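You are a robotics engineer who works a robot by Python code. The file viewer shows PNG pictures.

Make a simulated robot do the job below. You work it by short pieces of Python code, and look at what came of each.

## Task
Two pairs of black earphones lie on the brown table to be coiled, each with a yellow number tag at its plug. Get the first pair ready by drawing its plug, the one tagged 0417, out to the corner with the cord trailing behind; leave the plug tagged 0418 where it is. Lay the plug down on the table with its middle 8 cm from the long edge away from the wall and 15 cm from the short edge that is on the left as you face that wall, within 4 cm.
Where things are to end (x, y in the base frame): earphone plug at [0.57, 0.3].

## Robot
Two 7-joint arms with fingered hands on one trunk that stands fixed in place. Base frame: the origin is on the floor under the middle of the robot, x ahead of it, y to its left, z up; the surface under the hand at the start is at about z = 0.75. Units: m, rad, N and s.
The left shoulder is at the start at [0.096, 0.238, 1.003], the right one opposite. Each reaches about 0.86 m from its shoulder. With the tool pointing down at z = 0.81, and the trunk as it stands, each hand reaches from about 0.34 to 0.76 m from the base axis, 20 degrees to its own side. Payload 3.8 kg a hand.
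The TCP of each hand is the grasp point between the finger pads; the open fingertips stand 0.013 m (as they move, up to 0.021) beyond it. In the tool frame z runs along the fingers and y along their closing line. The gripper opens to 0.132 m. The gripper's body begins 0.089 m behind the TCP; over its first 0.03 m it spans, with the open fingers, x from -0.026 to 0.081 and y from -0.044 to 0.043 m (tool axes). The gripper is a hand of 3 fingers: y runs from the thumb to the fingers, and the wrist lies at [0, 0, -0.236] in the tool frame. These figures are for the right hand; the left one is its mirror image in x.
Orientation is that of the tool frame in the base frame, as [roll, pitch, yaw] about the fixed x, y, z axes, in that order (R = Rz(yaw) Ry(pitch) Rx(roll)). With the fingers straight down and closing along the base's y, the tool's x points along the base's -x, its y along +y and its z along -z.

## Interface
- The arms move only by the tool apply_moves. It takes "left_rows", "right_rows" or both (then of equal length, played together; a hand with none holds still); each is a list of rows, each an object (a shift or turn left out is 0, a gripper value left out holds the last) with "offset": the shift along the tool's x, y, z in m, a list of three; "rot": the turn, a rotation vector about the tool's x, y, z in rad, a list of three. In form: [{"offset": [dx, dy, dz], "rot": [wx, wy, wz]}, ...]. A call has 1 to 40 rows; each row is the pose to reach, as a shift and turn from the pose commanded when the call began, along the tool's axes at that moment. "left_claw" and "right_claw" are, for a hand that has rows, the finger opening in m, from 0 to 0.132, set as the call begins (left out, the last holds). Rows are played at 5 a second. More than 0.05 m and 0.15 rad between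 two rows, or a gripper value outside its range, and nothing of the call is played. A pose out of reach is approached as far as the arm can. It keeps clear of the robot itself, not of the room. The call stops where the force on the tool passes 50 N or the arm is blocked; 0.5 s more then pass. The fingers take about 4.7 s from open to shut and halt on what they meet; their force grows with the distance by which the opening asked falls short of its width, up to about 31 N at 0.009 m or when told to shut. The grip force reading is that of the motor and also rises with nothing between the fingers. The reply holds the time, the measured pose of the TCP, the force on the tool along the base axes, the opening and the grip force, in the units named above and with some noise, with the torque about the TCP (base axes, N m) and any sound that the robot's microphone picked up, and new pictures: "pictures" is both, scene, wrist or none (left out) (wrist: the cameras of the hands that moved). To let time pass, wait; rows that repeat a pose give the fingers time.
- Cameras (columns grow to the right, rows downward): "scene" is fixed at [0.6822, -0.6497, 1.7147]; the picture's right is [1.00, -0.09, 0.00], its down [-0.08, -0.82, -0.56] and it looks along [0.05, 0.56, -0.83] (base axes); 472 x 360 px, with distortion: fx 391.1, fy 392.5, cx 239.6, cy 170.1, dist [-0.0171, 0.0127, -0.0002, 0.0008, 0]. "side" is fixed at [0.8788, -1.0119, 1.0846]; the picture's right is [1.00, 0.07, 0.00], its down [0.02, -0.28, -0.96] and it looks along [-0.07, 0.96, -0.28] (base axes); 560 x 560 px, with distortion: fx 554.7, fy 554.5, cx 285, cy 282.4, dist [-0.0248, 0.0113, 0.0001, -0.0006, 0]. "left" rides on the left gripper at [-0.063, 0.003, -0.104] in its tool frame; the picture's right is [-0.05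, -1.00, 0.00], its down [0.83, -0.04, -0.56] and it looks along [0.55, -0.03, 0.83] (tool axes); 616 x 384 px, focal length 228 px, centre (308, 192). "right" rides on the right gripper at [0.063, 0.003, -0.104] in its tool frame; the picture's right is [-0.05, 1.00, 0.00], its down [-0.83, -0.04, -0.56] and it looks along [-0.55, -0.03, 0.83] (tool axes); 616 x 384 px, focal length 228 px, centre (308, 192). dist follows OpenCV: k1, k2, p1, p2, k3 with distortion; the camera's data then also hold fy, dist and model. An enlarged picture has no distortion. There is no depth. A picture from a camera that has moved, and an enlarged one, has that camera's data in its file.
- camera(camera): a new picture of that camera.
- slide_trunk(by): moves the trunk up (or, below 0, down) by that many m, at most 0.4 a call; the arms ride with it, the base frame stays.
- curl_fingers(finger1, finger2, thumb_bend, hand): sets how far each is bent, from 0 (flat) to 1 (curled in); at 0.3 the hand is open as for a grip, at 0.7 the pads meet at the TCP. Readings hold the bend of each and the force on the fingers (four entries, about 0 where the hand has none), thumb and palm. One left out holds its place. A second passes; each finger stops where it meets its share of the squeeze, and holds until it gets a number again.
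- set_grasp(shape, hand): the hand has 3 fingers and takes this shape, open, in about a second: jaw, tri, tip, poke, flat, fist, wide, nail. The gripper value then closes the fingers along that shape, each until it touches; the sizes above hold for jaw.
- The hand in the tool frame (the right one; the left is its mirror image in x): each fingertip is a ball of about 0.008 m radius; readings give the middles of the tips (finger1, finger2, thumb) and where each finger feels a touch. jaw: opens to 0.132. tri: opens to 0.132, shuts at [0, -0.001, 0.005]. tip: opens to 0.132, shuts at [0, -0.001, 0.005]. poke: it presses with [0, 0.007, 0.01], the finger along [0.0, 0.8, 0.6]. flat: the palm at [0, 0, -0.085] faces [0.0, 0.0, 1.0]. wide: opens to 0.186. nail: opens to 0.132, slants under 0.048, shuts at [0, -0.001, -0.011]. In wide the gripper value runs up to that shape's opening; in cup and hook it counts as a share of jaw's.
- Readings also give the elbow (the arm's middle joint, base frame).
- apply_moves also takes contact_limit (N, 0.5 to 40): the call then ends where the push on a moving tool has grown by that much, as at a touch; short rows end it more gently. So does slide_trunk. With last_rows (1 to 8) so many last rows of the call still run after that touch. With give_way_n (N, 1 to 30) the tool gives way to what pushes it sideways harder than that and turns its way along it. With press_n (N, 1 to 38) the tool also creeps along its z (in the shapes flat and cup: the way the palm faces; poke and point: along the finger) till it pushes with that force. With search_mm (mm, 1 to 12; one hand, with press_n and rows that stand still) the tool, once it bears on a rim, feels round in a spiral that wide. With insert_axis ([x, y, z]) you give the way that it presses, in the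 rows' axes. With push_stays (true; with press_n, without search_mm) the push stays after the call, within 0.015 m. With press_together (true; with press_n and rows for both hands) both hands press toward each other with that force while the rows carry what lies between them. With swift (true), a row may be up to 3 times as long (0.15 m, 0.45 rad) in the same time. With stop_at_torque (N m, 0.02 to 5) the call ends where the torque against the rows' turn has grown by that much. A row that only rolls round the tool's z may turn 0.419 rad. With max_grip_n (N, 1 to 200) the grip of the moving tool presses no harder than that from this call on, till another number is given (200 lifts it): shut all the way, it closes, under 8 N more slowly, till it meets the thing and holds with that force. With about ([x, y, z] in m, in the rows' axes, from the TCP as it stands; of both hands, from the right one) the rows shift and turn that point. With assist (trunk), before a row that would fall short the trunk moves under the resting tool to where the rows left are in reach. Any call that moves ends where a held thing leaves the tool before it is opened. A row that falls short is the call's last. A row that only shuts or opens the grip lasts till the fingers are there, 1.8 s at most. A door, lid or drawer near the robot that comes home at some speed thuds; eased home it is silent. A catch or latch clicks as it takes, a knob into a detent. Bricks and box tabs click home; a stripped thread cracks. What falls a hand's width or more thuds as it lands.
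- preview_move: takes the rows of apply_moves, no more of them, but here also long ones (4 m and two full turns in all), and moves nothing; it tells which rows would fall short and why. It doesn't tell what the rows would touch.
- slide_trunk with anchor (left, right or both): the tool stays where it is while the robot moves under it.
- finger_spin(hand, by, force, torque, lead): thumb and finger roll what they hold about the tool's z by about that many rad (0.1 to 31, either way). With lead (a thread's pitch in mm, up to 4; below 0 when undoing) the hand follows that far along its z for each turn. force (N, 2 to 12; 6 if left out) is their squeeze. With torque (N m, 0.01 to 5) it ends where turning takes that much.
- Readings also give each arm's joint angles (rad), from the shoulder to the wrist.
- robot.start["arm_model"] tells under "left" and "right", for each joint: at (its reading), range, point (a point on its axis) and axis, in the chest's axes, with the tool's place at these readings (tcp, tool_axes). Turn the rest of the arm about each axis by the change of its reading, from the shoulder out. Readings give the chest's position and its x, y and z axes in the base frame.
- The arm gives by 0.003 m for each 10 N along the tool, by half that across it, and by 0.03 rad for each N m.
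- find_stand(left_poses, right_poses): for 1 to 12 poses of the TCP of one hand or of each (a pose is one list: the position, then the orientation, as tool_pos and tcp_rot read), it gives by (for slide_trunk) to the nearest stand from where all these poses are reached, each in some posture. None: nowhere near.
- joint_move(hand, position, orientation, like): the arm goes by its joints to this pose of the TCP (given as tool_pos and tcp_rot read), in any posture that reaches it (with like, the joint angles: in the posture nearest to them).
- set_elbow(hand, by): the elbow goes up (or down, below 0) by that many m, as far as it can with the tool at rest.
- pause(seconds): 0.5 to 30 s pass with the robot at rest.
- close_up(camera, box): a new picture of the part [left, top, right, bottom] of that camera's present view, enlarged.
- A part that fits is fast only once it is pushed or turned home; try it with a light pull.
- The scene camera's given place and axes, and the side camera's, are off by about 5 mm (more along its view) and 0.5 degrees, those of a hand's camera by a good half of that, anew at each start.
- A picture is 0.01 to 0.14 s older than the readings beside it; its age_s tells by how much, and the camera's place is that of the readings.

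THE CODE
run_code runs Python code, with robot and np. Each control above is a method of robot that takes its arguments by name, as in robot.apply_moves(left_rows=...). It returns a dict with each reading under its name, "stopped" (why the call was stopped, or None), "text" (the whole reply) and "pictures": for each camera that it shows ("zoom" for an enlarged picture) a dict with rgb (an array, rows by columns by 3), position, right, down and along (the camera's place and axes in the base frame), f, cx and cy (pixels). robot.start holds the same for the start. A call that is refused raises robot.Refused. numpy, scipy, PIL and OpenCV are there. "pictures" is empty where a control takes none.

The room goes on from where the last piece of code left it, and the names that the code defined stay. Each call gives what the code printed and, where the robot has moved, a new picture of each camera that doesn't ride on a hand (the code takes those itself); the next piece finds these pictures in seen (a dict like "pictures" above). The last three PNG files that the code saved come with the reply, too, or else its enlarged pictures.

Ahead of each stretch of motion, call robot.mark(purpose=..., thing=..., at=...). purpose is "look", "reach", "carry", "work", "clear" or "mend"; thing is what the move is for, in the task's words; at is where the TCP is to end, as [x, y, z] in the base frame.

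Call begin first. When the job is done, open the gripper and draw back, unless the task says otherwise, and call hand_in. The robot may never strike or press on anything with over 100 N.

Request:
begin()

```text
The code runs in /workdir/runs/start0.
clock: 0.0
left_tool_pos: [0.3973, 0.3777, 0.9487]
left_tcp_rot: [-3.141, 0.0, 3.142]
left_wrist_force: [-0.5, 0.0, 0.3]
left_ft_torque: [0.0, 0.0, -0.03]
left_grip_width: 0.1318
left_gripper_force: 0.1
left_shape: jaw
left_bend: [0.3, 0.3, 0.3]
left_finger forces: [0.0, 0.1, 0.1, 0.0, 0.0, 0.0]
left_fingertips: [[-0.0122, 0.0741, 0.0056], [0.0114, 0.074, 0.0048], [-0.0007, -0.0745, 0.0036]]
left_joint angles: [1.408, 1.946, -0.436, 2.028, -1.11, 1.78, -0.895]
left_elbow: [0.1549, 0.5347, 1.111]
right_tool_pos: [0.5061, -0.0072, 0.9495]
right_tcp_rot: [-3.142, -0.001, 3.14]
right_wrist_force: [-0.1, -0.5, 0.3]
right_ft_torque: [0.01, 0.01, 0.0]
right_grip_width: 0.1317
right_gripper_force: 0.0
right_shape: jaw
right_bend: [0.3, 0.3, 0.3]
right_finger forces: [0.0, 0.0, 0.0, 0.0, 0.0, 0.1]
right_fingertips: [[0.0124, 0.0742, 0.0053], [-0.0125, 0.0743, 0.0048], [-0.0001, -0.0755, 0.0038]]
right_joint angles: [2.15, 0.649, -0.897, 1.499, 1.634, -2.011, -0.213]
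right_elbow: [0.4209, -0.2618, 1.0548]
trunk travel left (down, up): [-0.309, 0.172]
chest position: [0.0538, -0.001, 1.01]
chest axes: [[0.8484, -0.0002, -0.5294], [0.0002, 1.0, 0.0], [0.5294, -0.0001, 0.8484]]
at 0 s; pictures: scene, side
```

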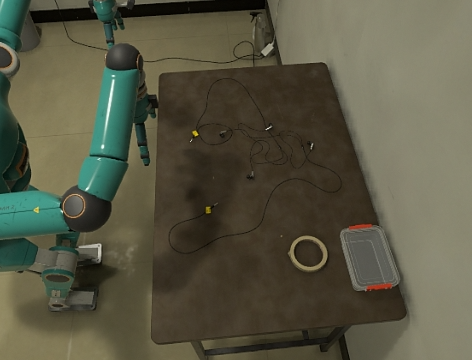

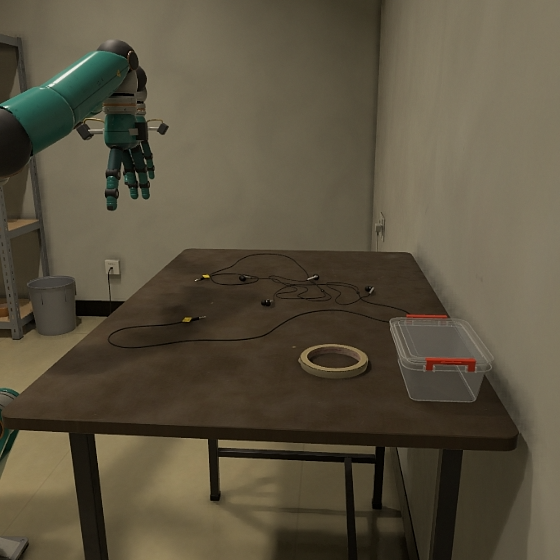

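```python
from PIL import Image
import cv2
def save(p,name,scale=1):
    im=Image.fromarray(p['rgb'])
    if scale!=1: im=im.resize((int(im.width*scale),int(im.height*scale)),Image.LANCZOS)
    im.save(name)
z1=robot.close_up(camera='scene',box=[175,115,215,150])['pictures']['zoom']; save(z1,'z1.png')
z2=robot.close_up(camera='scene',box=[190,190,230,225])['pictures']['zoom']; save(z2,'z2.png')
z3=robot.close_up(camera='scene',box=[150,55,360,265])['pictures']['zoom']; save(z3,'z3.png')
print({k:v for k,v in z1.items() if k!='rgb'}, z1['rgb'].shape, z3['rgb'].shape)
print(robot.start.keys())
```

```text
{'position': array([ 0.6822, -0.6497,  1.7147]), 'right': array([ 0.9957, -0.0921,  0.    ]), 'down': array([-0.076 , -0.8216, -0.565 ]), 'along': array([ 0.0521,  0.5626, -0.8251]), 'f': 3998.8, 'cx': 692.0, 'cy': 561.9, 'age_s': 0.07} (357, 472, 3) (357, 472, 3)
dict_keys(['stopped', 'text', 'clock', 'left_tool_pos', 'left_tcp_rot', 'left_wrist_force', 'left_ft_torque', 'left_grip_width', 'left_gripper_force', 'left_shape', 'left_bend', 'left_finger forces', 'left_fingertips', 'left_joint angles', 'left_elbow', 'right_tool_pos', 'right_tcp_rot', 'right_wrist_force', 'right_ft_torque', 'right_grip_width', 'right_gripper_force', 'right_shape', 'right_bend', 'right_finger forces', 'right_fingertips', 'right_joint angles', 'right_elbow', 'trunk travel left (down, up)', 'chest position', 'chest axes', 'pictures', 'arm_model'])
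at 0 s; pictures: z1.png, z2.png, z3.png
```

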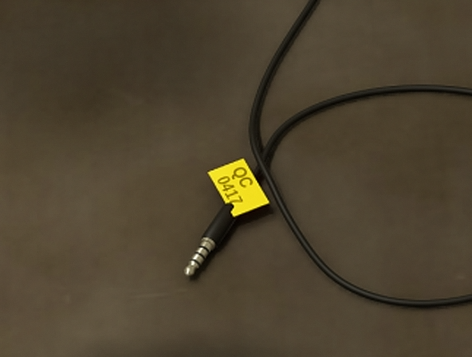

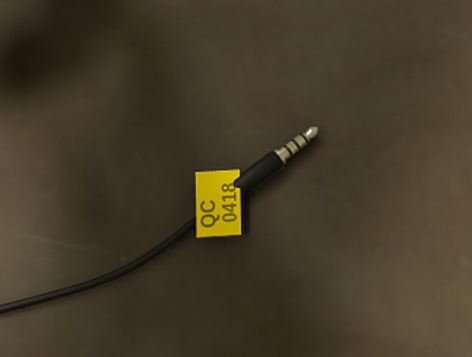

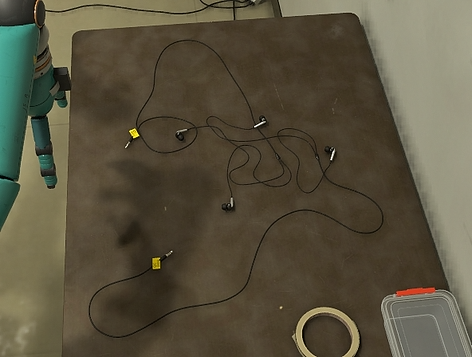

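```python
def ray(p,u,v):
    d=p['along']+p['right']*(u-p['cx'])/p['f']+p['down']*(v-p['cy'])/p.get('fy',p['f'])
    return np.array(p['position']),d/np.linalg.norm(d)
def onz(p,u,v,z=0.75):
    o,d=ray(p,u,v); return o+d*(z-o[2])/d[2]
def proj(p,X):
    d=np.array(X)-p['position']; a=d@p['along']
    return p['cx']+p['f']*(d@p['right'])/a, p['cy']+p['f']*(d@p['down'])/a
def tri(*rs):
    A=np.zeros((3,3));b=np.zeros(3)
    for o,d in rs:
        M=np.eye(3)-np.outer(d,d);A+=M;b+=M@o
    X=np.linalg.solve(A,b)
    return X,[np.linalg.norm(np.cross(X-o,d)) for o,d in rs]
for n,uv in dict(tip=(188,276),junction=(209,241),tagedge=(230,207),cross=(262,160)).items(): print(n,onz(z1,*uv,0.753))
s1=robot.close_up(camera='side',box=[185,255,235,295])['pictures']['zoom']; save(s1,'s1.png')
z4=robot.close_up(camera='scene',box=[180,110,260,170])['pictures']['zoom']; save(z4,'z4.png',2)
z5=robot.close_up(camera='scene',box=[230,110,330,185])['pictures']['zoom']; save(z5,'z5.png',2)
print({k:v for k,v in s1.items() if k!='rgb'})
```

```text
tip [0.59890856 0.12601569 0.753     ]
junction [0.60564981 0.13920782 0.753     ]
tagedge [0.61246623 0.1521671  0.753     ]
cross [0.62295515 0.17026261 0.753     ]
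{'position': array([ 0.8788, -1.0119,  1.0846]), 'right': array([0.9973, 0.0737, 0.    ]), 'down': array([ 0.0206, -0.2789, -0.9601]), 'along': array([-0.0708,  0.9575, -0.2796]), 'f': 6204.0, 'cx': 1118.9, 'cy': 362.5, 'age_s': 0.11}
at 0 s; pictures: s1.png, z4.png, z5.png
```

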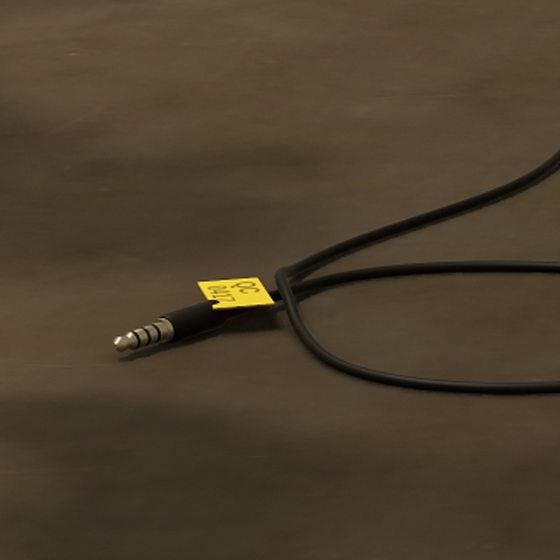

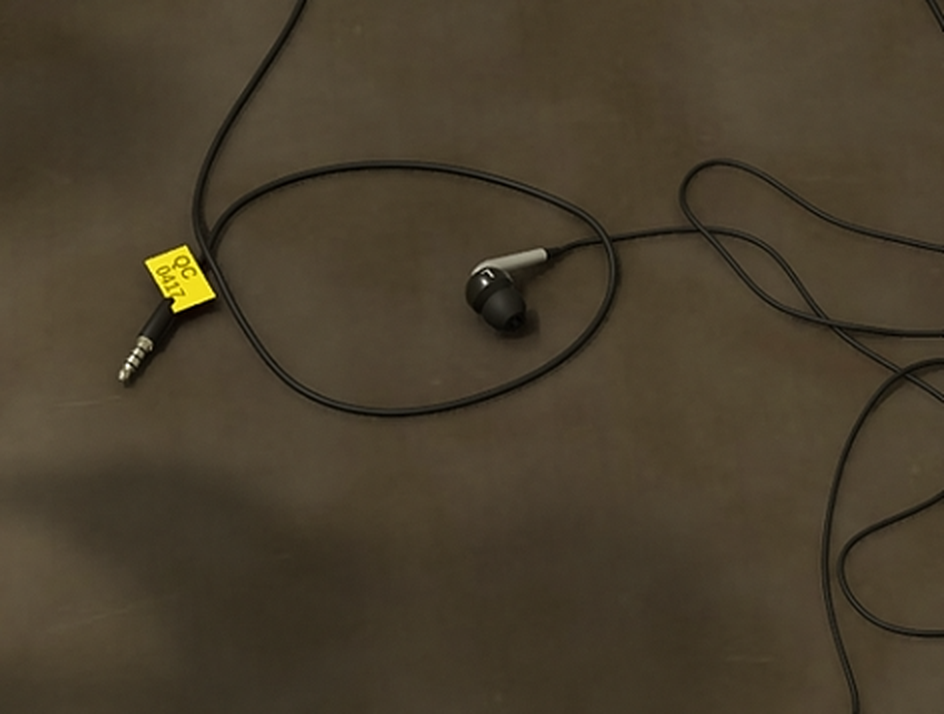

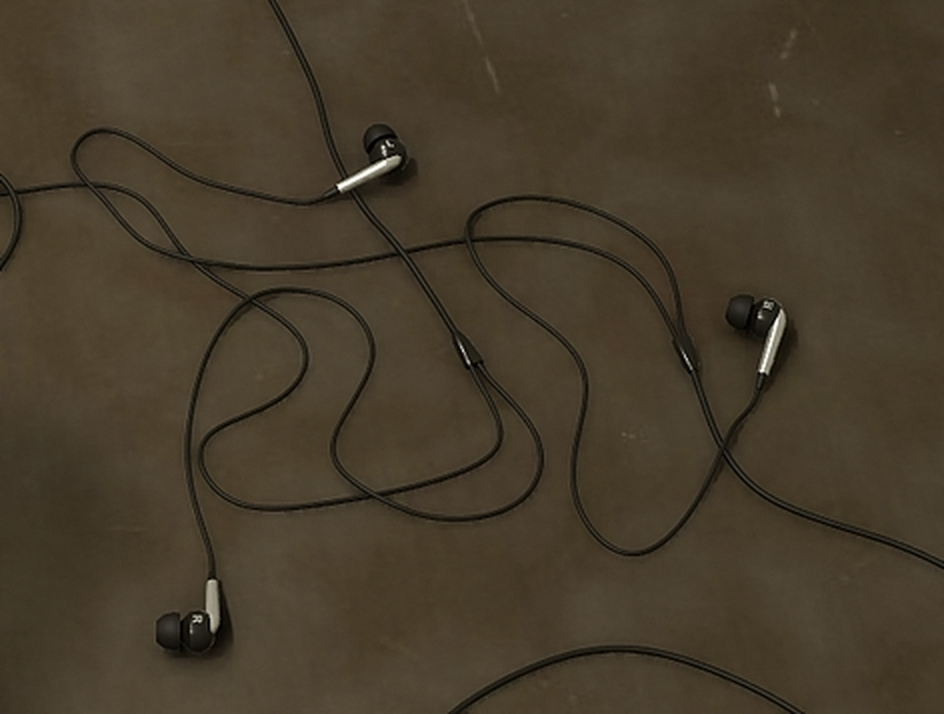

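```python
print('tip',tri(ray(z1,188,276),ray(s1,116,346)))
print('junction',tri(ray(z1,209,241),ray(s1,166,327)))
print('tag corners')
for a,b in [((207,172),(197,282)),((243,158),(257,278)),((269,203),(274,302)),((233,217),(214,309))]:
    print(tri(ray(z1,*a),ray(s1,*b)))
c1=robot.close_up(camera='scene',box=[140,55,240,130])['pictures']['zoom']; save(c1,'c1.png',2)
c2=robot.close_up(camera='side',box=[150,230,250,330])['pictures']['zoom']; save(c2,'c2.png')
w=robot.camera(camera='left')['pictures']; print(w.keys()); save(w['left'],'w.png',1.5)
print(robot.start['arm_model']['left'])
```

```text
tip (array([0.59899709, 0.12785163, 0.75086311]), [np.float64(0.00029116295449090166), np.float64(0.0002911629544908055)])
junction (array([0.60584968, 0.1408933 , 0.75111909]), [np.float64(0.00037121191945808994), np.float64(0.0003712119194580738)])
tag corners
(array([0.60618575, 0.16717168, 0.75298652]), [np.float64(0.0005202081052101794), np.float64(0.0005202081052103065)])
(array([0.61742708, 0.17201363, 0.75273096]), [np.float64(0.00041080687997552723), np.float64(0.0004108068799754723)])
(array([0.62495787, 0.15251497, 0.75334692]), [np.float64(0.0003881519179036836), np.float64(0.0003881519179036526)])
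(array([0.61372142, 0.1484154 , 0.75281239]), [np.float64(0.0004786787135350389), np.float64(0.0004786787135351325)])
dict_keys(['left'])
{'at': [1.40796, 1.94569, -0.43633, 2.02807, -1.10916, 1.78076, -0.89588], 'range': [[-1.15192, 2.96706], [-0.40143, 2.56563], [-2.56563, 2.56563], [0.03491, 2.51327], [-2.86234, 2.86234], [-2.00713, 2.00713], [-3.00197, 3.00197]], 'point': [[0.02, 0.1739, 0.0], [0.0401, 0.2379, 0.0163], [0.033, 0.3297, 0.046], [0.033, 0.5375, 0.1387], [0.0896, 0.5017, 0.2126], [0.1984, 0.3781, 0.3302], [0.2275, 0.3781, 0.2836]], 'axis': [[0.0, -0.9553, -0.2955], [0.1621, -0.2916, 0.9427], [0.0738, -0.9491, -0.3063], [0.8233, 0.2313, -0.5184], [-0.5376, 0.6109, -0.5812], [0.5298, 0.7809, 0.3308], [-0.5296, 0.0, 0.8483]], 'slides': [False, False, False, False, False, False, False], 'tcp': [0.3235, 0.3781, 0.1297], 'tool_axes': [[-0.8483, -0.0002, -0.5296], [-0.0002, 1.0, -0.0001], [0.5296, 0.0, -0.8483]]}
at 0 s; pictures: c1.png, c2.png, w.png
```

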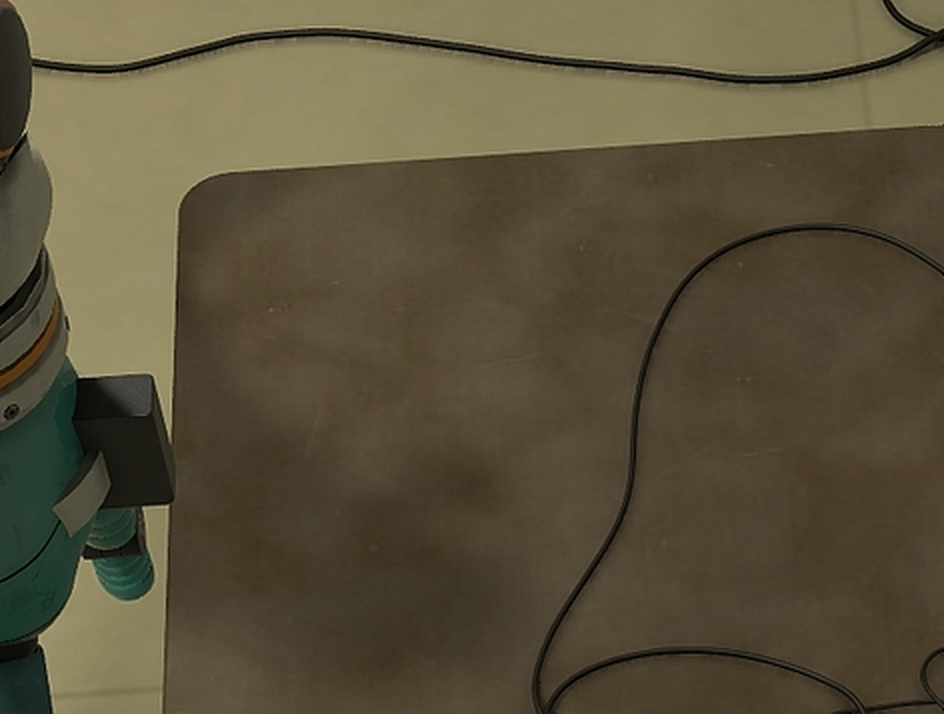

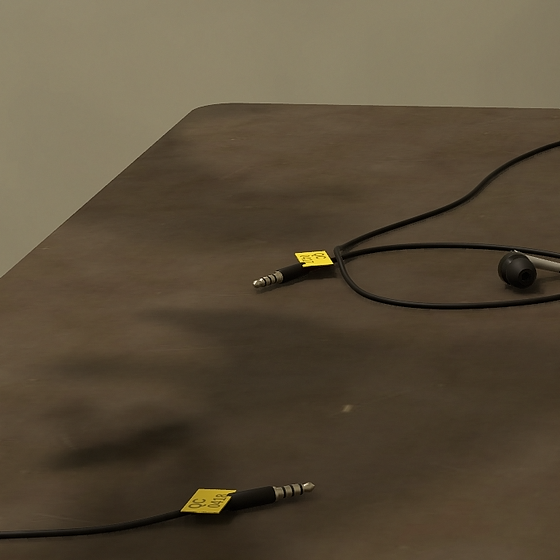

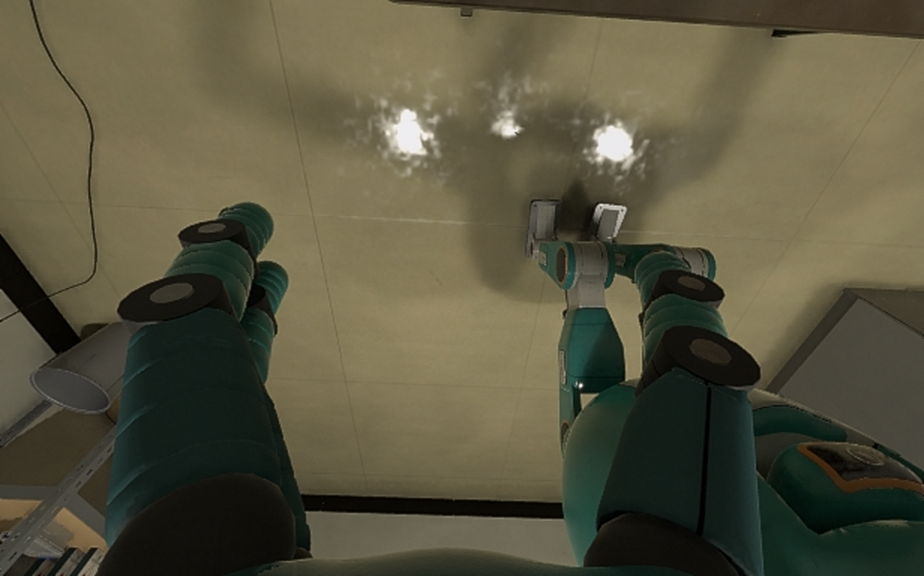

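```python
from scipy.spatial.transform import Rotation as Ro
for uv in [(179,230),(175,370),(166,600),(163,710),(240,172),(500,155),(900,128)]:
    print(uv,onz(c1,uv[0]/2,uv[1]/2,0.749).round(3))
def Rdown(a):  # a: yaw from start orientation, deg
    return Ro.from_euler('z',a,degrees=True)*Ro.from_matrix(np.diag([-1.,1,-1]))
def row(p0,R0,p,R):
    return {'offset':[float(x) for x in R0.inv().apply(np.array(p)-p0)],'rot':[float(x) for x in (R0.inv()*R).as_rotvec()]}
p0=np.array(robot.start['left_tool_pos']);R0=Ro.from_euler('xyz',robot.start['left_tcp_rot'])
poses=[([0.55,0.22,0.88],45),([0.609,0.146,0.81],62),([0.609,0.146,0.755],62),([0.605,0.15,0.78],50),([0.575,0.2,0.78],0),([0.57,0.3,0.78],-65),([0.57,0.3,0.755],-65),([0.55,0.32,0.9],-65)]
r=robot.preview_move(left_rows=[row(p0,R0,p,Rdown(a)) for p,a in poses]);print(r['text'])
```

```text
(179, 230) [0.493 0.426 0.749]
(175, 370) [0.493 0.352 0.749]
(166, 600) [0.493 0.239 0.749]
(163, 710) [0.493 0.188 0.749]
(240, 172) [0.515 0.456 0.749]
(500, 155) [0.615 0.457 0.749]
(900, 128) [0.769 0.458 0.749]
every row is in reach
left fingertips at the last pose, as now bent (base frame): [[0.622, 0.341, 0.895], [0.612, 0.363, 0.895], [0.482, 0.289, 0.896]]
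at 0 s; pictures: scene, side
```

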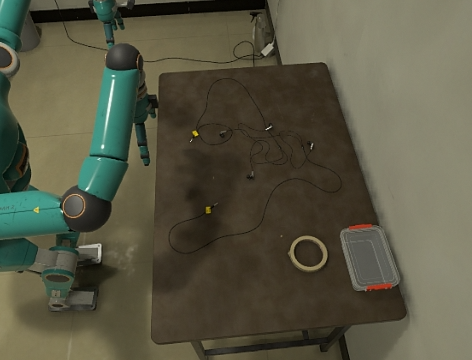

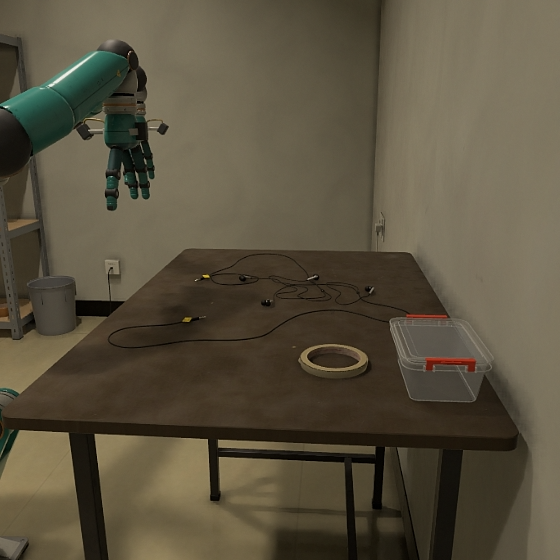

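```python
cmd={'p':p0.copy(),'R':R0}
def play(poses,**kw):
    rows=[row(cmd['p'],cmd['R'],p,R) for p,R in poses]
    r=robot.apply_moves(left_rows=rows,**kw)
    if r['stopped'] or 'press_n' in kw:
        cmd['p']=np.array(r['left_tool_pos']);cmd['R']=Ro.from_euler('xyz',r['left_tcp_rot'])
    else:
        cmd['p']=np.array(poses[-1][0],float);cmd['R']=poses[-1][1]
    return r
def show(r):
    print('stopped',r['stopped'])
    for k in r:
        if k.startswith('left') or k in('clock',): print(k,r[k])
    print([l for l in r['text'].split('\n') if not l.startswith(('left','right','chest','trunk'))])
def sm(t): return t*t*(3-2*t)
robot.mark(purpose='reach',thing='earphone plug tagged 0417',at=[0.607,0.143,0.752])
r=robot.set_grasp(shape='nail',hand='left')
pg=np.array([0.606,0.142,0.80]);N=20
poses=[]
for i in range(1,N+1):
    s=sm(i/N)
    c=np.array([0.59,0.16,0.92])
    p=(1-s)**2*p0+2*s*(1-s)*c+s*s*pg
    poses.append((p,Rdown(62*s)))
r=play(poses,left_claw=0.02,pictures='wrist');show(r)
w1=r['pictures']['left'];save(w1,'w1.png',1.5)
```

```text
stopped None
clock 5.2
left_tool_pos [0.6057, 0.1426, 0.7993]
left_tcp_rot [3.141, 0.003, -2.063]
left_wrist_force [-1.3, -0.8, 0.0]
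left_ft_torque [0.0, 0.01, 0.01]
left_grip_width 0.0196
left_gripper_force 0.0
left_shape nail
left_bend [0.7, 0.7, 0.53]
left_finger forces [0.0, 0.0, 0.0, 0.0, 0.1, 0.1]
left_fingertips [[-0.0123, 0.0184, -0.011], [0.0116, 0.0175, -0.0105], [0.0008, -0.0187, -0.0119]]
left_joint angles [1.96, 0.922, -1.175, 1.396, -1.59, 1.653, 0.417]
left_elbow [0.3982, 0.3604, 1.0139]
left joints allow a turn about the tool's z of [3.316, -2.443]
['clock: 5.2']
at 5 s; pictures: scene, side, w1.png
```

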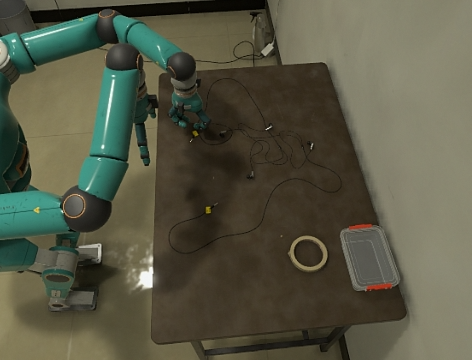

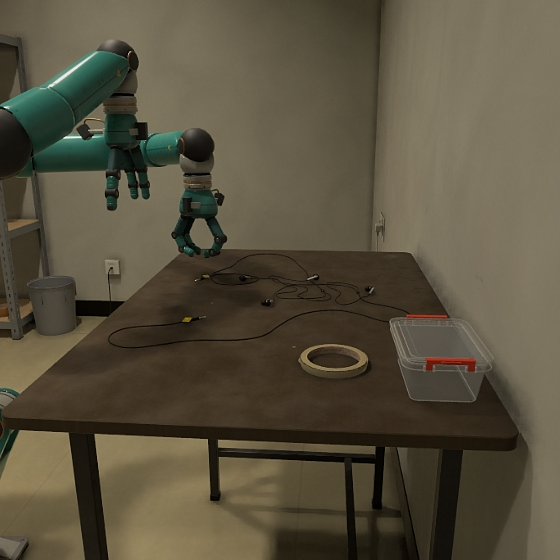

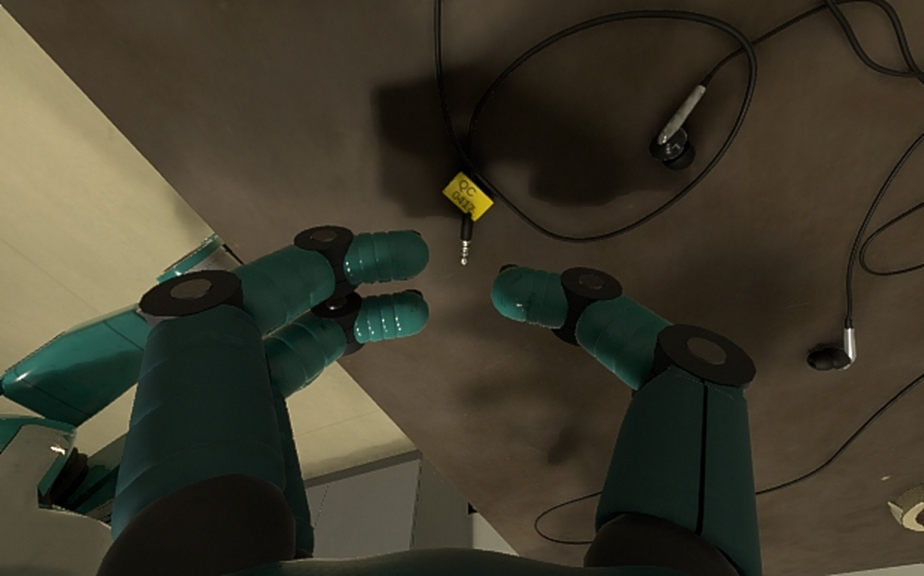

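```python
wz=robot.close_up(camera='left',box=[240,100,384,220])['pictures']['zoom']; save(wz,'wz.png',2)
print({k:v for k,v in wz.items() if k!='rgb'},wz['rgb'].shape)
s2=robot.close_up(camera='side',box=[160,210,250,300])['pictures']['zoom']; save(s2,'s2.png',1.5)
```

```text
{'position': array([0.633 , 0.1994, 0.903 ]), 'right': array([ 0.9041, -0.4272, -0.001 ]), 'down': array([-0.3555, -0.7535,  0.5531]), 'along': array([-0.2371, -0.4997, -0.8332]), 'f': 728.5, 'cx': 295.2, 'cy': 294.4, 'age_s': 0.049} (384, 616, 3)
at 5 s; pictures: wz.png, s2.png
```

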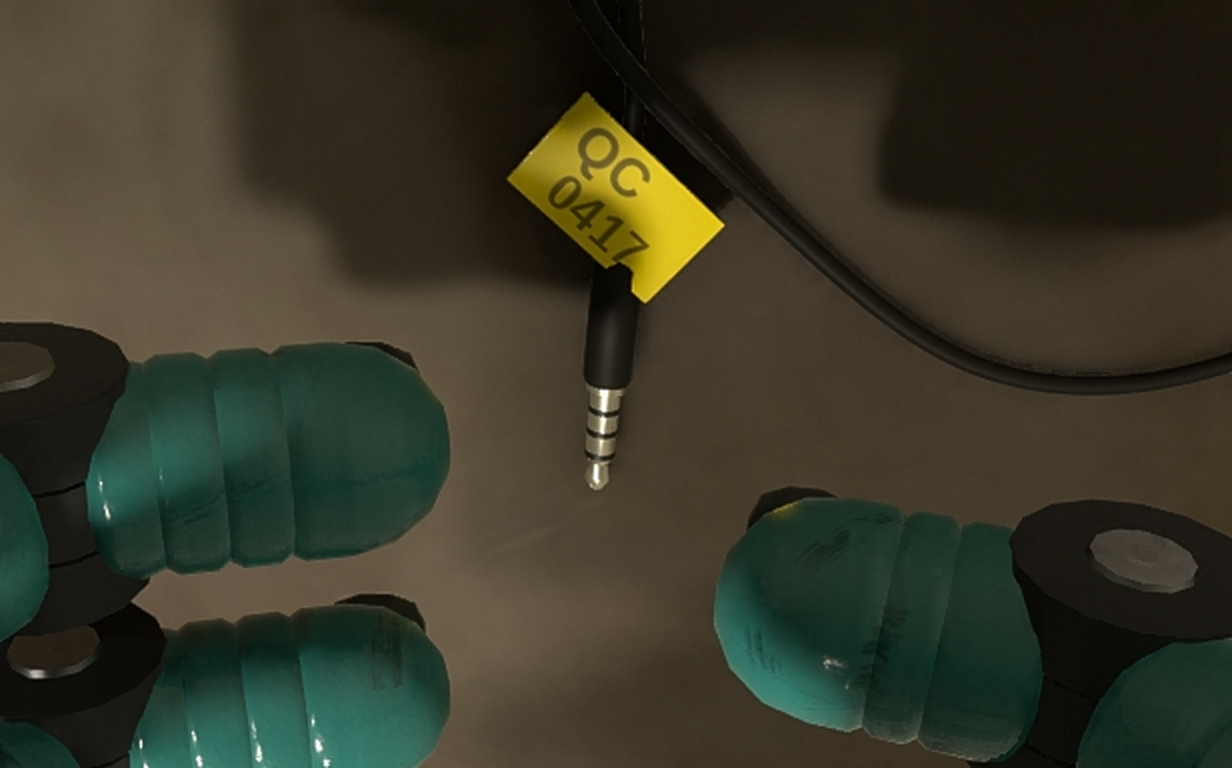

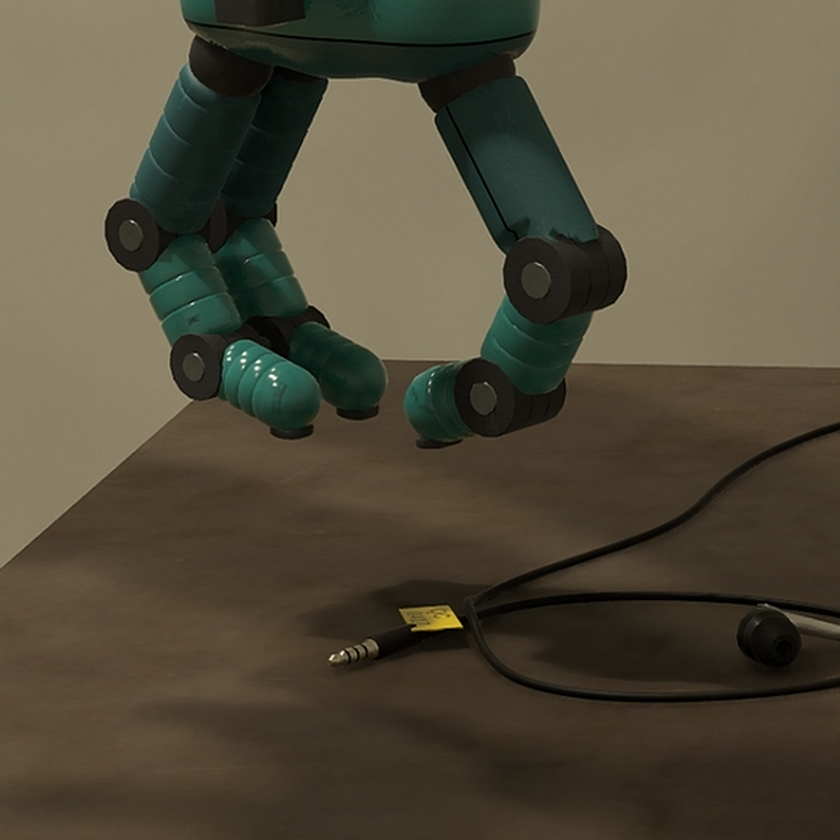

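```python
pts=dict(tip=(596,488),junction=(607,387),tagedge=(618,265),c1=(508,179),c2=(586,93),c3=(725,225),c4=(646,303),cross=(634,78),loop=(800,235),loop2=(900,325))
for z in (0.751,0.753,0.755):
    print(z,{n:onz(wz,u/2,v/2,z)[:2].round(4).tolist() for n,(u,v) in pts.items()})
print(tri(ray(wz,298,244),ray(z1,188,276),ray(s1,116,346)))
print(tri(ray(wz,303.5,193.5),ray(z1,209,241),ray(s1,166,327)))
P=np.array(r['left_tool_pos']);R=Ro.from_euler('xyz',r['left_tcp_rot'])
for t in r['left_fingertips']:
    X=P+R.apply(t);print(X,np.array(proj(wz,X))*2,np.array(proj(s2,X))*1.5)
```

```text
0.751 {'tip': [0.5965, 0.121], 'junction': [0.6033, 0.1325], 'tagedge': [0.6106, 0.1453], 'c1': [0.6041, 0.1589], 'c2': [0.6153, 0.1634], 'c3': [0.6229, 0.1445], 'c4': [0.6116, 0.14], 'cross': [0.6204, 0.1627], 'loop': [0.6297, 0.14], 'loop2': [0.6362, 0.1255]}
0.753 {'tip': [0.597, 0.1221], 'junction': [0.6037, 0.1334], 'tagedge': [0.6109, 0.146], 'c1': [0.6044, 0.1594], 'c2': [0.6155, 0.1639], 'c3': [0.623, 0.1452], 'c4': [0.6118, 0.1408], 'cross': [0.6205, 0.1631], 'loop': [0.6298, 0.1408], 'loop2': [0.6361, 0.1264]}
0.755 {'tip': [0.5975, 0.1231], 'junction': [0.6041, 0.1343], 'tagedge': [0.6112, 0.1467], 'c1': [0.6048, 0.1599], 'c2': [0.6158, 0.1643], 'c3': [0.6231, 0.1459], 'c4': [0.6121, 0.1415], 'cross': [0.6207, 0.1636], 'loop': [0.6298, 0.1416], 'loop2': [0.6361, 0.1274]}
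(array([0.59892354, 0.1237636 , 0.75376618]), [np.float64(0.0019335549212754724), np.float64(0.001277563752335785), np.float64(0.0021364253845264857)])
(array([0.60586021, 0.13565934, 0.75465948]), [np.float64(0.0021721702617390507), np.float64(0.0016910069054092958), np.float64(0.002515378829897644)])
[0.59528691 0.16210294 0.81034775] [339.1172486  453.41911936] [335.31253436 379.61067466]
[0.58478617 0.14061627 0.80977552] [364.31865597 710.18881326] [269.87597218 401.96496709]
[0.62179149 0.13302316 0.81118646] [827.96105153 630.53513471] [419.78172708 406.21776886]
at 5 s; pictures: none, as the robot has not moved
```

```python
g=np.array([0.6064,0.1382,0.755])
robot.mark(purpose='reach',thing='earphone plug tagged 0417',at=[0.6064,0.1382,0.75])
a=cmd['p'].copy();N=6
poses=[]
for i in range(1,N+1):
    s=sm(i/N); sx=sm(min(1,i/(N-2)))
    p=a+(g-a)*np.array([sx,sx,s]);poses.append((p,Rdown(62-2*sx)))
r=play(poses,contact_limit=4);show(r)
r=play([(cmd['p'],cmd['R'])]*5,press_n=3,pictures='wrist');show(r)
wz=robot.close_up(camera='left',box=[240,130,384,250])['pictures']['zoom']; save(wz,'wz.png',2)
s2=robot.close_up(camera='side',box=[170,240,240,310])['pictures']['zoom']; save(s2,'s2.png',1.5)
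```

```text
stopped None
clock 7.7
left_tool_pos [0.6065, 0.1394, 0.7553]
left_tcp_rot [3.139, 0.003, -2.097]
left_wrist_force [0.5, 0.2, 0.0]
left_ft_torque [0.02, 0.01, 0.01]
left_grip_width 0.0196
left_gripper_force 0.0
left_shape nail
left_bend [0.7, 0.7, 0.53]
left_finger forces [0.0, 0.0, 0.0, 0.0, 0.0, 0.0]
left_fingertips [[-0.0123, 0.0184, -0.011], [0.0116, 0.0175, -0.0105], [0.0008, -0.0187, -0.0119]]
left_joint angles [1.897, 0.894, -1.199, 1.388, -1.635, 1.581, 0.387]
left_elbow [0.4001, 0.3566, 0.9927]
left joints allow a turn about the tool's z of [3.316, -2.618]
['clock: 7.7']
stopped None
clock 9.0
left_tool_pos [0.607, 0.139, 0.7498]
left_tcp_rot [3.139, 0.003, -2.097]
left_wrist_force [0.7, 0.6, 0.8]
left_mean force [-0.04, 0.08, 0.16]
left_ft_torque [0.0, -0.02, 0.02]
left_grip_width 0.0196
left_gripper_force 0.1
left_shape nail
left_bend [0.7, 0.7, 0.53]
left_finger forces [0.0, 0.1, 0.0, 0.1, 0.0, 0.0]
left_fingertips [[-0.0123, 0.0184, -0.011], [0.0116, 0.0175, -0.0105], [0.0008, -0.0187, -0.0119]]
left_joint angles [1.888, 0.89, -1.203, 1.386, -1.642, 1.573, 0.387]
left_elbow [0.3985, 0.356, 0.9896]
left joints allow a turn about the tool's z of [3.316, -2.618]
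['clock: 9.0']
at 9 s; pictures: scene, side, wz.png, s2.png
```

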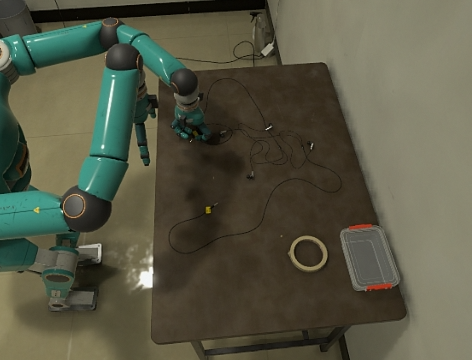

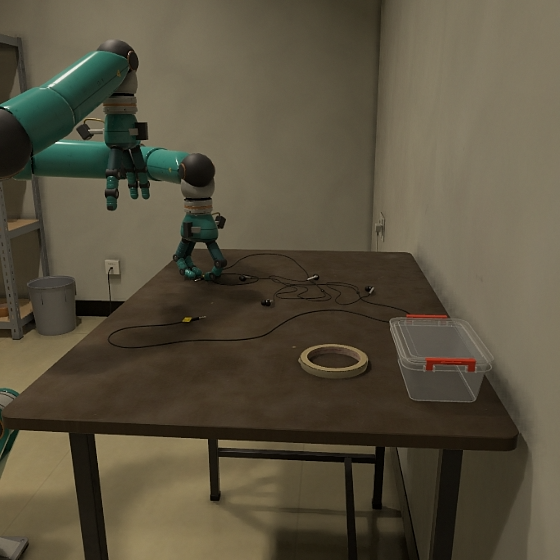

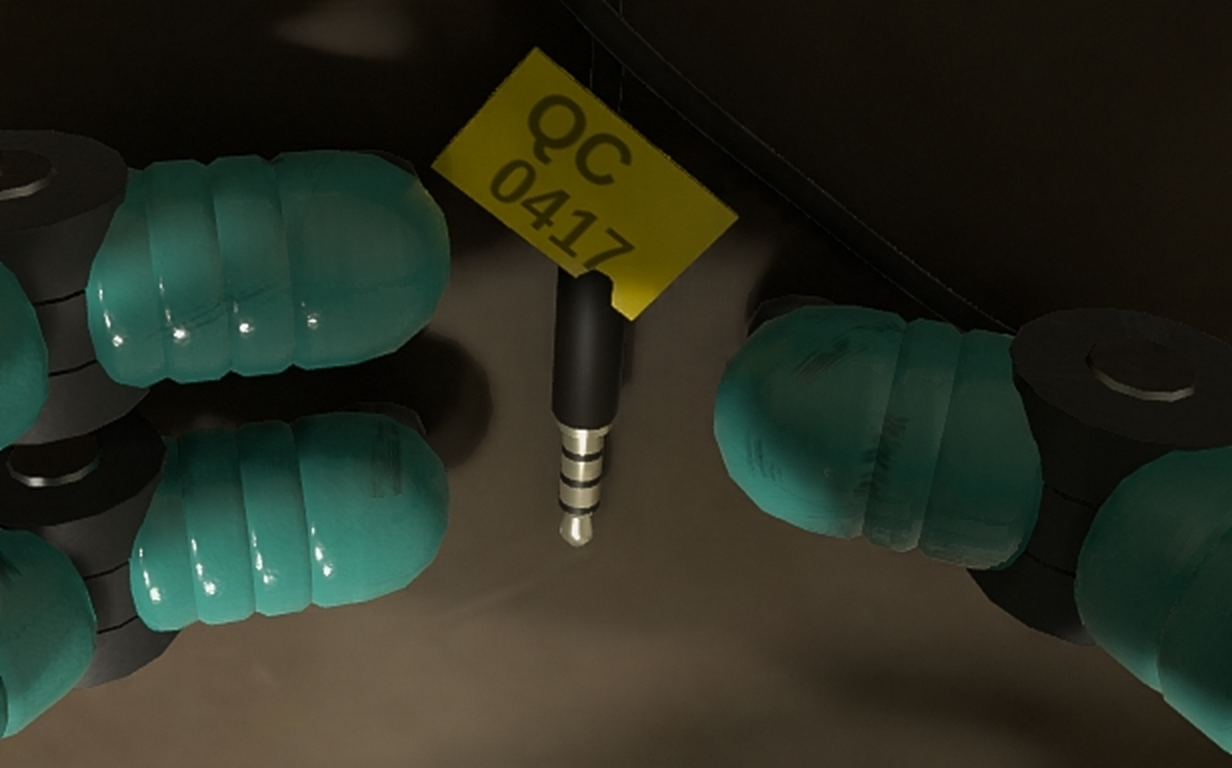

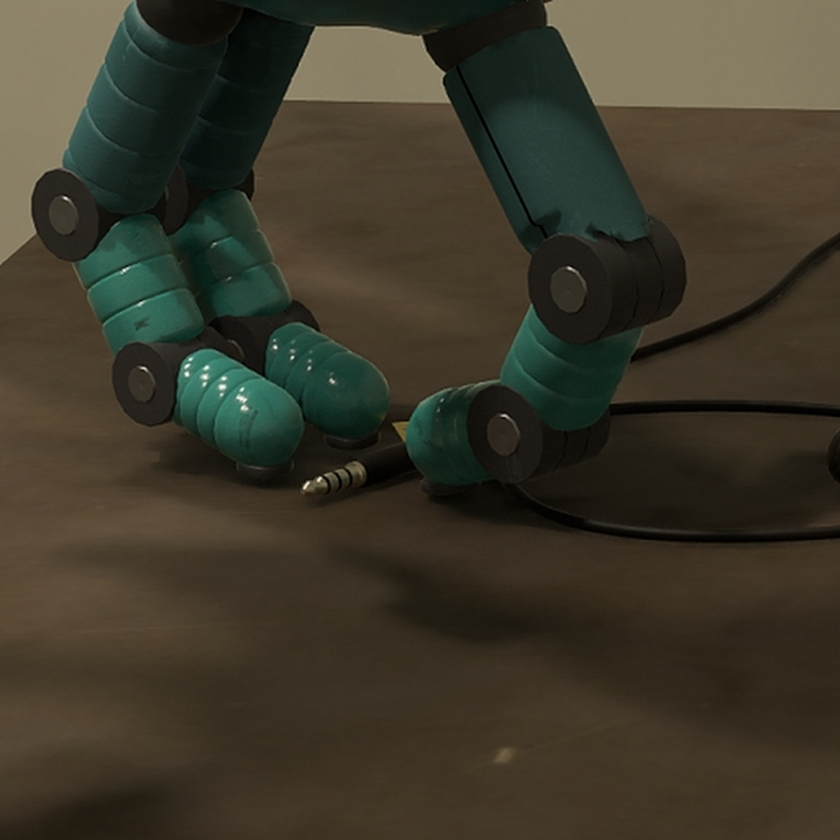

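```python
r=play([(cmd['p'],cmd['R'])]*4,press_n=3);show(r)
if r['left_wrist_force'][2]>1.5 or r['left_mean force'][2]>1.5:
    r=play([(cmd['p'],cmd['R'])]*3,press_n=3,left_claw=0.0,max_grip_n=5);show(r)
wz=robot.close_up(camera='left',box=[240,130,384,250])['pictures']['zoom']; save(wz,'wz.png',2)
s2=robot.close_up(camera='side',box=[170,240,240,310])['pictures']['zoom']; save(s2,'s2.png',1.5)
```

```text
stopped None
clock 10.0
left_tool_pos [0.6053, 0.139, 0.748]
left_tcp_rot [3.139, 0.003, -2.097]
left_wrist_force [-0.7, 1.0, 4.2]
left_mean force [-0.19, -0.07, 1.36]
left_ft_torque [-0.04, 0.02, 0.01]
left_grip_width 0.0197
left_gripper_force 0.1
left_shape nail
left_bend [0.7, 0.7, 0.53]
left_finger forces [1.0, 1.2, 0.1, 0.0, 1.5, 0.1]
left_fingertips [[-0.0123, 0.0184, -0.011], [0.0116, 0.0175, -0.0105], [0.0008, -0.0187, -0.0119]]
left_touch [[-0.0111, 0.017, -0.0031], [0.0122, 0.0156, -0.0036], [0.0002, -0.019, -0.0029]]
left_joint angles [1.885, 0.888, -1.204, 1.384, -1.646, 1.567, 0.386]
left_elbow [0.4032, 0.3561, 0.9867]
left joints allow a turn about the tool's z of [3.316, -2.618]
['clock: 10.0']
stopped None
clock 11.8
left_tool_pos [0.605, 0.1389, 0.7478]
left_tcp_rot [3.139, 0.002, -2.096]
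left_wrist_force [-0.8, 0.4, 3.0]
left_mean force [0.11, 0.4, 3.05]
left_ft_torque [-0.01, -0.01, -0.02]
left_grip_width 0.0027
left_gripper_force 4.9
left_shape nail
left_bend [0.75, 0.74, 0.89]
left_finger forces [2.2, 3.1, 0.0, 0.0, 4.0, 0.1]
left_fingertips [[-0.0116, 0.0075, -0.0116], [0.0116, 0.009, -0.0111], [0.0002, -0.011, -0.0121]]
left_touch [[-0.0151, 0.0041, -0.0087], [0.0124, 0.0032, -0.0078], [-0.0029, -0.005, -0.0067]]
left_joint angles [1.885, 0.888, -1.204, 1.384, -1.644, 1.567, 0.387]
left_elbow [0.4032, 0.3561, 0.9867]
left joints allow a turn about the tool's z of [3.316, -2.618]
['clock: 11.8']
at 12 s; pictures: scene, side, wz.png, s2.png
```

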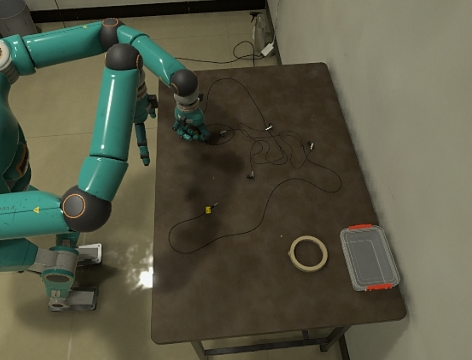

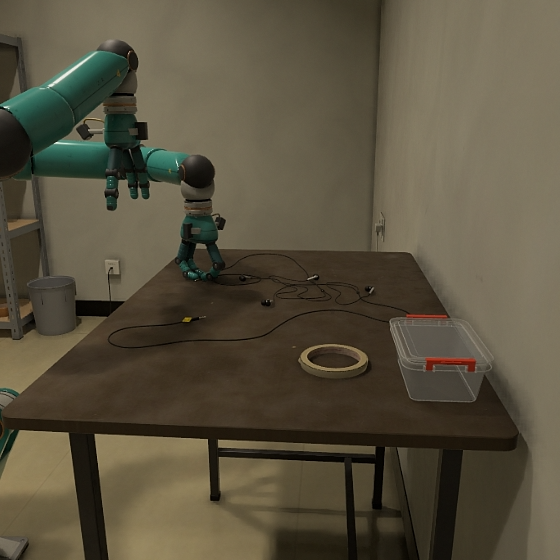

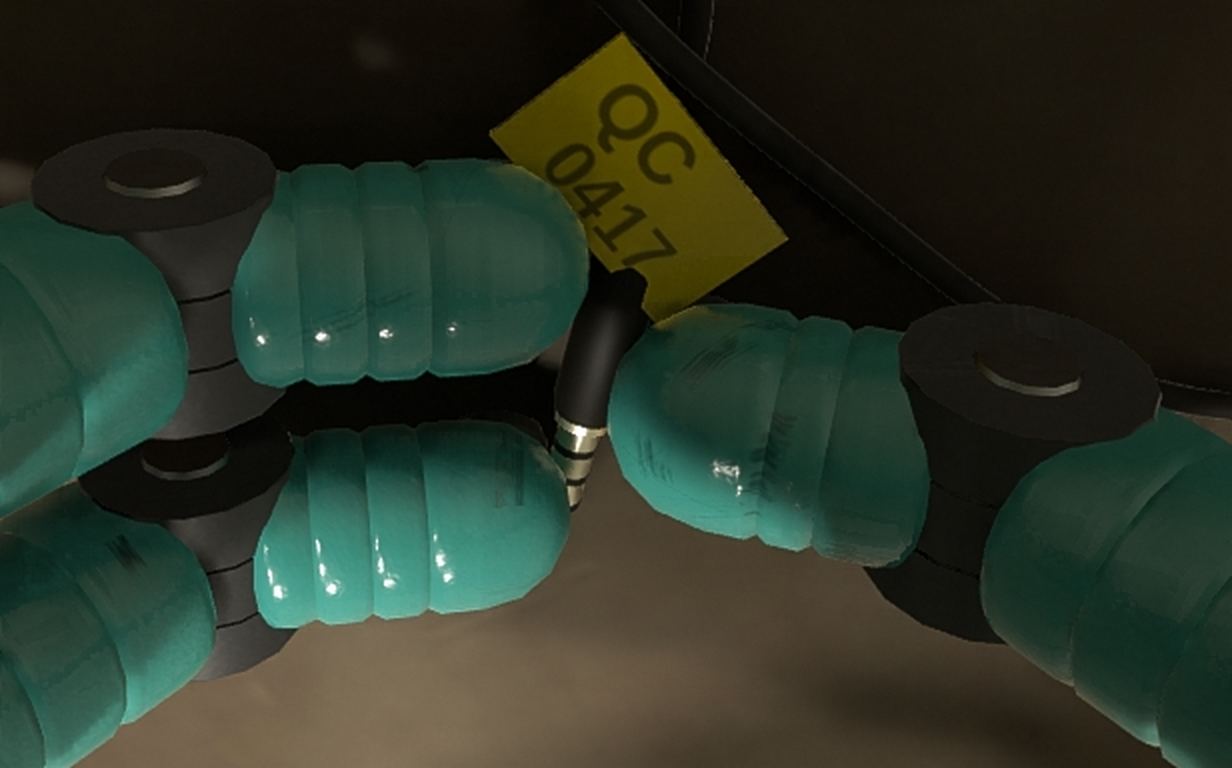

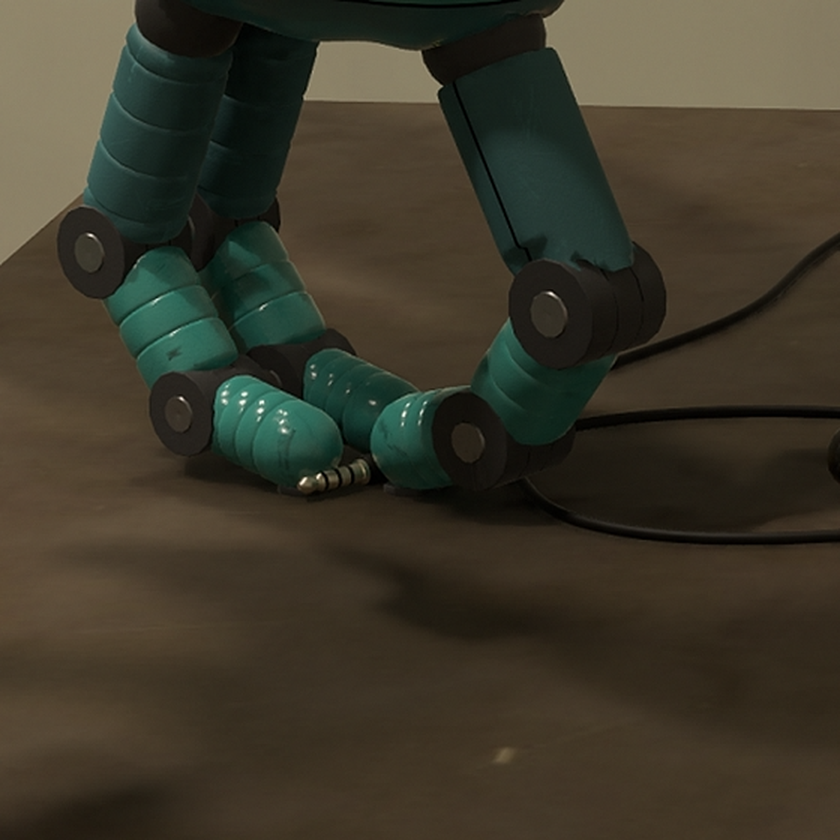

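```python
robot.mark(purpose='carry',thing='earphone plug tagged 0417',at=[0.57,0.30,0.749])
a=cmd['p'].copy()
r=play([(a+[0,0,0.008],cmd['R']),(a+[0,0,0.016],cmd['R'])]);show(r)
wz=robot.close_up(camera='left',box=[200,60,424,260])['pictures']['zoom']; save(wz,'wz.png',2)
s2=robot.close_up(camera='side',box=[170,240,240,310])['pictures']['zoom']; save(s2,'s2.png',1.5)
```

```text
stopped None
clock 12.6
left_tool_pos [0.6057, 0.1379, 0.7613]
left_tcp_rot [3.141, 0.002, -2.095]
left_wrist_force [-0.2, -0.8, 0.0]
left_ft_torque [0.0, 0.02, 0.02]
left_grip_width 0.0022
left_gripper_force 4.8
left_shape nail
left_bend [0.75, 0.75, 0.89]
left_finger forces [2.2, 1.2, 0.0, 0.0, 2.3, 0.0]
left_fingertips [[-0.0116, 0.0075, -0.0116], [0.0116, 0.009, -0.0111], [0.0, -0.0096, -0.0123]]
left_touch [[-0.0155, 0.0044, -0.0056], [0.0126, 0.0027, -0.0062], [-0.0029, -0.004, -0.0038]]
left_joint angles [1.904, 0.897, -1.194, 1.391, -1.63, 1.592, 0.389]
left_elbow [0.3996, 0.3574, 0.9917]
left joints allow a turn about the tool's z of [3.316, -2.618]
['clock: 12.6']
at 13 s; pictures: scene, side, wz.png, s2.png
```

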